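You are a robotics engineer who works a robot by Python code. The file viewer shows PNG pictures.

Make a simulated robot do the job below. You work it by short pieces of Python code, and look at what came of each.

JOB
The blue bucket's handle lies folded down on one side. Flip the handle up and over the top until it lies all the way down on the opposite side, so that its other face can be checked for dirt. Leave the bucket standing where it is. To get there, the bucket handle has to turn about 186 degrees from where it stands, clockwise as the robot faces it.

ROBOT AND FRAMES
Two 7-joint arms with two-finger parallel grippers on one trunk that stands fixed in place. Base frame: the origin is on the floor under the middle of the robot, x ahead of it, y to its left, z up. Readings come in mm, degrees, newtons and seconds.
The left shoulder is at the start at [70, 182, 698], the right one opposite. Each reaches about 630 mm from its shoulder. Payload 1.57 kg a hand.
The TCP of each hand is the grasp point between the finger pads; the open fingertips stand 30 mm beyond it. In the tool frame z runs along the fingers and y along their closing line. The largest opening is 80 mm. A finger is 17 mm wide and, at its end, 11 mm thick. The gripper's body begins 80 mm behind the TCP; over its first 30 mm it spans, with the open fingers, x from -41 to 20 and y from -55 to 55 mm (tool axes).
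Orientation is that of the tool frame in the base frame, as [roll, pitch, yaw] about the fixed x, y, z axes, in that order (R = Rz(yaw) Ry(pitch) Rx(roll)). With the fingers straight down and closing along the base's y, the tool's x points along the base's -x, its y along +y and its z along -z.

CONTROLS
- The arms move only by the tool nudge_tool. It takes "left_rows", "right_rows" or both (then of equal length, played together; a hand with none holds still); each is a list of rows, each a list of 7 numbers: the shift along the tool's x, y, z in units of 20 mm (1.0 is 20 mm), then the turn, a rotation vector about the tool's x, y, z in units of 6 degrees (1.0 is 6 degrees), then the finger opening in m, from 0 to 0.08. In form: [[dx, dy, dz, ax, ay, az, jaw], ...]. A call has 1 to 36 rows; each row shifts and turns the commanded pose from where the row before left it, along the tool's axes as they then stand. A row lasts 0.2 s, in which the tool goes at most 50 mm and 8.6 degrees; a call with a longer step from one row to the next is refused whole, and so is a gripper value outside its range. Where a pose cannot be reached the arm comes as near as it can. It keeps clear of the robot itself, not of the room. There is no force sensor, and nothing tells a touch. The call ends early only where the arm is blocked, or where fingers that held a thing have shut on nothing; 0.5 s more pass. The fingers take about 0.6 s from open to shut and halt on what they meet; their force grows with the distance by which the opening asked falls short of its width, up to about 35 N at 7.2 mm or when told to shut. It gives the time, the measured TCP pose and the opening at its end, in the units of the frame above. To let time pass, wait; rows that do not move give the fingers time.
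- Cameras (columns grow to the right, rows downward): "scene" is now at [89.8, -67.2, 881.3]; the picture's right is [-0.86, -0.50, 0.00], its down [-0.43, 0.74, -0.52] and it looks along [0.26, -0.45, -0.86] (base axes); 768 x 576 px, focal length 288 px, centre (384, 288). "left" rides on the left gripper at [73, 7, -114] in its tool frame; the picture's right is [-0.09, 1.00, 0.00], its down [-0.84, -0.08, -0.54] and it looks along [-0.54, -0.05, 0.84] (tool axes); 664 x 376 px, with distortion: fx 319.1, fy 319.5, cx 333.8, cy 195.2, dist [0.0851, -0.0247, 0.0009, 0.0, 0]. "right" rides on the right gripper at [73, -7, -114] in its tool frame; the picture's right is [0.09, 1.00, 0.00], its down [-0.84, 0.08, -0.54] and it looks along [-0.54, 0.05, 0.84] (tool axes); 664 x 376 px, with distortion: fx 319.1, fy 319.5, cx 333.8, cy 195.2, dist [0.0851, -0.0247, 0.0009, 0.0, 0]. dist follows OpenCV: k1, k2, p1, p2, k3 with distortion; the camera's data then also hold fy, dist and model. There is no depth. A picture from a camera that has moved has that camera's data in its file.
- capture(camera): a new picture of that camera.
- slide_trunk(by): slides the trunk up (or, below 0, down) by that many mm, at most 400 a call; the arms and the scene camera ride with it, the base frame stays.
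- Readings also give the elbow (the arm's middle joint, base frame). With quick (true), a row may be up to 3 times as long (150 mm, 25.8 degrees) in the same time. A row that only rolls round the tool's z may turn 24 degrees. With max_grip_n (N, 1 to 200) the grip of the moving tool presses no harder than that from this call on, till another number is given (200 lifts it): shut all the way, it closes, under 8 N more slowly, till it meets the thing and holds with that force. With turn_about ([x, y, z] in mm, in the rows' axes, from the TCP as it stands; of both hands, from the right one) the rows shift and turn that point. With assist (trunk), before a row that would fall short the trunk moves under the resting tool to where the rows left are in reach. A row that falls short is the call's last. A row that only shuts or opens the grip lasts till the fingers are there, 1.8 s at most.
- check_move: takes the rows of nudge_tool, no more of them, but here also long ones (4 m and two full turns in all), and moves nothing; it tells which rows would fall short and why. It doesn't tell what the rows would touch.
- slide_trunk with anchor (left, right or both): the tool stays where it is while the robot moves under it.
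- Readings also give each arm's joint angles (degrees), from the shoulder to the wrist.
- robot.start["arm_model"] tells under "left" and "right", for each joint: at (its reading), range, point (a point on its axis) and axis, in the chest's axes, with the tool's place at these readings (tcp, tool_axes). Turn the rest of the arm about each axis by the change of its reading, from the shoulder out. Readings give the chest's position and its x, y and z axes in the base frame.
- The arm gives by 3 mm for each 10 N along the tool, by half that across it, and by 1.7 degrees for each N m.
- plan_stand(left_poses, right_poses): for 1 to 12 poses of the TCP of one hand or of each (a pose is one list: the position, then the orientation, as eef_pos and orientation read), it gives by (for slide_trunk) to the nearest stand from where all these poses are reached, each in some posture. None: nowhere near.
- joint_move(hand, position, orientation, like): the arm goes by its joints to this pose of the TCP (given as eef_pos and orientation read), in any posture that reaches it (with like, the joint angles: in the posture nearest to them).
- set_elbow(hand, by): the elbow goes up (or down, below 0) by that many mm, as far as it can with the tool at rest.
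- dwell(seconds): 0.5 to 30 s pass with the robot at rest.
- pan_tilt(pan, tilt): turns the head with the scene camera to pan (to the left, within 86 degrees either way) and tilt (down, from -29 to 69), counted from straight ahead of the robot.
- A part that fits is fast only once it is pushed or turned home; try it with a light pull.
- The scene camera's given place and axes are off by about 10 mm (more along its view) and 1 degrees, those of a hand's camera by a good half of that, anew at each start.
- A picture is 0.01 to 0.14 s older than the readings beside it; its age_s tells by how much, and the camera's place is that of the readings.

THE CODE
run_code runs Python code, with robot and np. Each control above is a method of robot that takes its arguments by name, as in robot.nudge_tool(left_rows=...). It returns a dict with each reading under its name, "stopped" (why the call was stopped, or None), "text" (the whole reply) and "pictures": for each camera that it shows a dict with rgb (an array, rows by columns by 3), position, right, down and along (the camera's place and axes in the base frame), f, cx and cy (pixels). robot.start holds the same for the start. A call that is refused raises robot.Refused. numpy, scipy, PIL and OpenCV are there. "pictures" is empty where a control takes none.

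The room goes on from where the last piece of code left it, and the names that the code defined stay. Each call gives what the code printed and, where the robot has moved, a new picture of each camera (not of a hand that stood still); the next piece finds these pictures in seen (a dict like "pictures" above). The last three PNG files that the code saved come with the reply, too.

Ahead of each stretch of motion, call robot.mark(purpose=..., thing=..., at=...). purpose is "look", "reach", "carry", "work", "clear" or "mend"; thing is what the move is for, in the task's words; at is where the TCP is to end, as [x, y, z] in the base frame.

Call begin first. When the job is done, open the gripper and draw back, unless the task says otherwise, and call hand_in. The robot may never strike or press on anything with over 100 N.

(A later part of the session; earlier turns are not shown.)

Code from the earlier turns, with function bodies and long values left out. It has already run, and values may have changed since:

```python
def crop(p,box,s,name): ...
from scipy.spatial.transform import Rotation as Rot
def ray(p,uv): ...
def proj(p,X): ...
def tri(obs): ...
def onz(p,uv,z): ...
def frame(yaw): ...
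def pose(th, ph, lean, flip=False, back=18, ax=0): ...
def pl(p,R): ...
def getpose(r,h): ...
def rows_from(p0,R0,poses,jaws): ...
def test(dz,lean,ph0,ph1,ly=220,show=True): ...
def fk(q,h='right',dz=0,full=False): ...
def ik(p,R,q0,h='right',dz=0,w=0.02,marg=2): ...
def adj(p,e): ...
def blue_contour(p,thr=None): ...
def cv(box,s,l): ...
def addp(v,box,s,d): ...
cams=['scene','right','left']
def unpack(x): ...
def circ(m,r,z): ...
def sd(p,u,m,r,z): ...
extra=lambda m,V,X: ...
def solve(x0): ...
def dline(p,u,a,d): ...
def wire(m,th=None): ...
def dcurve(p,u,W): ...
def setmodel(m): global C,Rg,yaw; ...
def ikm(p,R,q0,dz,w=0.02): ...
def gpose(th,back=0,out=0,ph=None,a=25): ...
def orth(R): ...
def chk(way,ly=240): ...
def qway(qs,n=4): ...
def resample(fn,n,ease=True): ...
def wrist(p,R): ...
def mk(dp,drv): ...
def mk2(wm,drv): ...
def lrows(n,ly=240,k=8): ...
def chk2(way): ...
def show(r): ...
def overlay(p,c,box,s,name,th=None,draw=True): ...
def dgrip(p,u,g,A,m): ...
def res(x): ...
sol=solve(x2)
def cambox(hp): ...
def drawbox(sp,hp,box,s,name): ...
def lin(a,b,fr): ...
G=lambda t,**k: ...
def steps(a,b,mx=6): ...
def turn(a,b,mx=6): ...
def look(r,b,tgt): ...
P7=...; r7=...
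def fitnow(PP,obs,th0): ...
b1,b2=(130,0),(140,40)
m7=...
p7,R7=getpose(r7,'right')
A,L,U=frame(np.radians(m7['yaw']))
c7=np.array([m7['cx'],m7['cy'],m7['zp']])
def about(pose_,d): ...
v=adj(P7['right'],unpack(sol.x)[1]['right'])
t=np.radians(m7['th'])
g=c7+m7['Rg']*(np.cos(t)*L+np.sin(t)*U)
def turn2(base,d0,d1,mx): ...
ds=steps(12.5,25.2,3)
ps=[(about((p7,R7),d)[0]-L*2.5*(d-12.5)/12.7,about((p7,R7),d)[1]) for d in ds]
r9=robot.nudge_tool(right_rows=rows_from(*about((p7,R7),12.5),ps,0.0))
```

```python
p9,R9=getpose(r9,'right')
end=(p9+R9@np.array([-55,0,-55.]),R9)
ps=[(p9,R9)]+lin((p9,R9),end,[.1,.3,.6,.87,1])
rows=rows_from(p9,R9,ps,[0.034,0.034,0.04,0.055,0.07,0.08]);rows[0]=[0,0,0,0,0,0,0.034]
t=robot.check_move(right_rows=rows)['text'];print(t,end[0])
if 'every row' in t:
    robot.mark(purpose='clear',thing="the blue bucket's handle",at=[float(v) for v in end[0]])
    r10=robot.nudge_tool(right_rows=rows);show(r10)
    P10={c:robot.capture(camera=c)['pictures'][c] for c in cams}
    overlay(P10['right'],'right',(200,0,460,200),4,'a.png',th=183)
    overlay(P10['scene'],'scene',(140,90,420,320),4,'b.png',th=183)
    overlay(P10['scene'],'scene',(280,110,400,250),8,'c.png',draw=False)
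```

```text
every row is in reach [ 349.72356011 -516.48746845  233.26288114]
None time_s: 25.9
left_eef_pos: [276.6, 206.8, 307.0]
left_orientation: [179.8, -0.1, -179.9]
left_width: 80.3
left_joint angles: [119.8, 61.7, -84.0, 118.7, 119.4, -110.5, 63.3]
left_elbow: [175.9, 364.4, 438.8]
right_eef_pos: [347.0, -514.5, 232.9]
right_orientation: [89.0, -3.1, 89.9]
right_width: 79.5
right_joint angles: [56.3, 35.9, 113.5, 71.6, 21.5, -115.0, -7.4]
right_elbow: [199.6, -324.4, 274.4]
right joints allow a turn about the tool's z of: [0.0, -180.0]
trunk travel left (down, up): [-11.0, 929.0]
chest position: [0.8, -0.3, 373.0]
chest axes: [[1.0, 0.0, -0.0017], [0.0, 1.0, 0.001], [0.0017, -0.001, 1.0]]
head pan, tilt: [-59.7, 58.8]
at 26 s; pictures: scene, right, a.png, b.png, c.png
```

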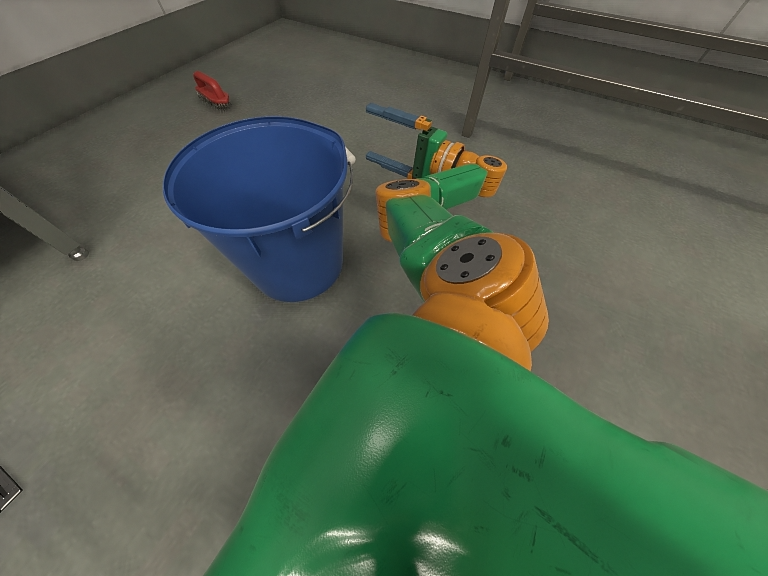

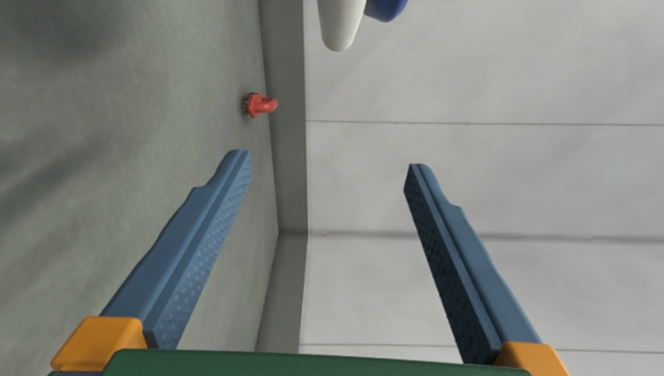

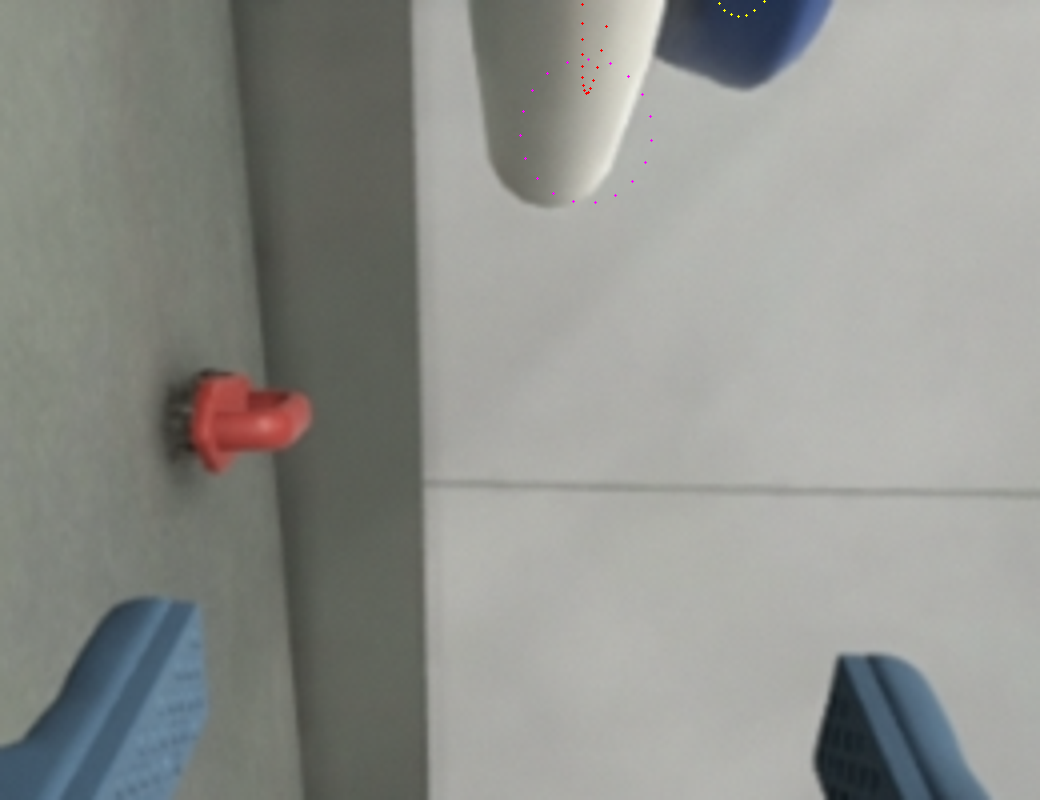

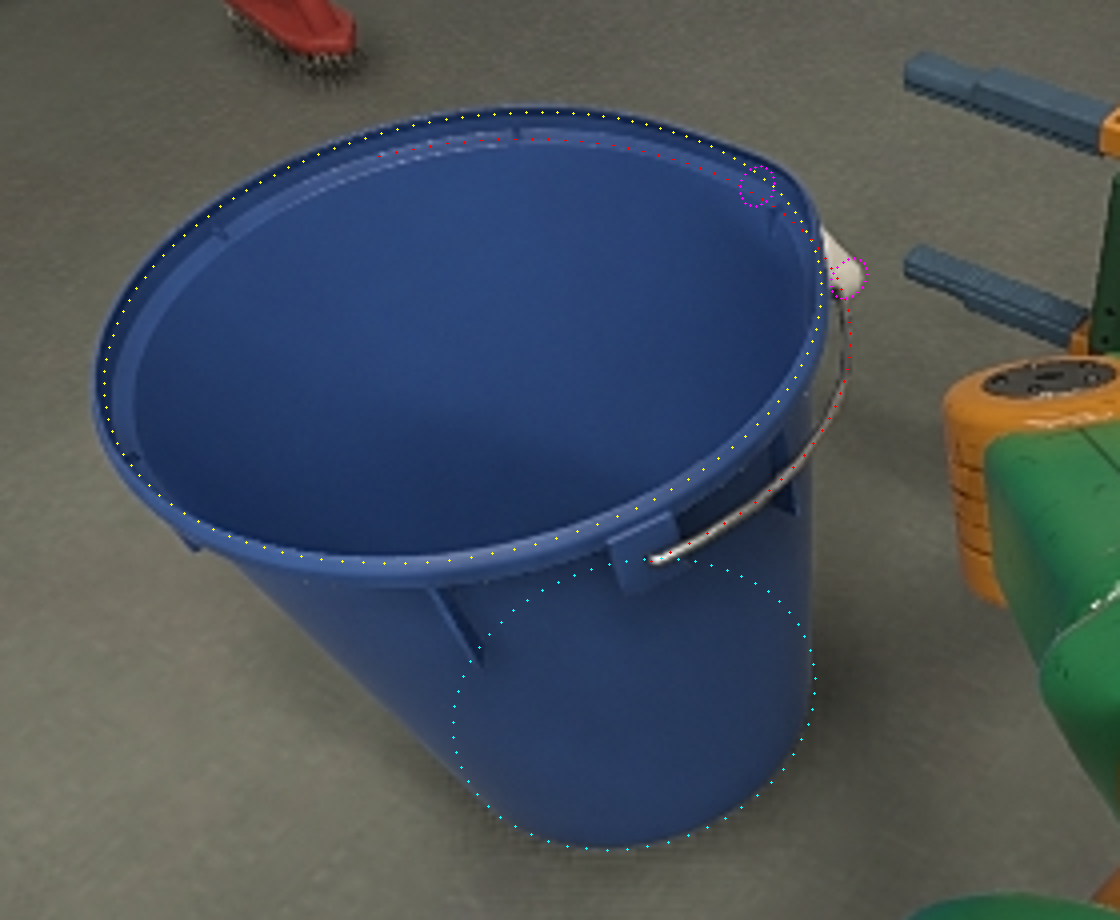

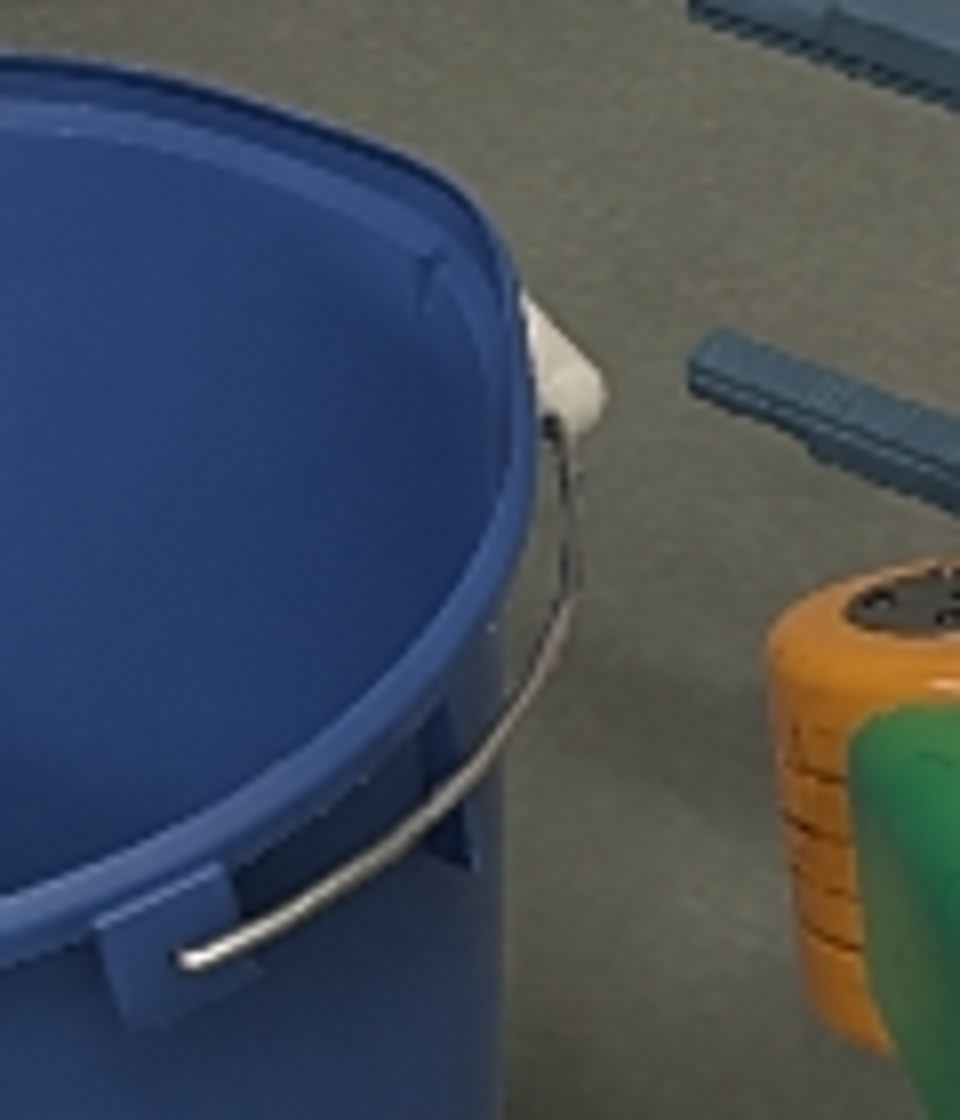

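Request:
hand_in()

```text
Handed in.
```

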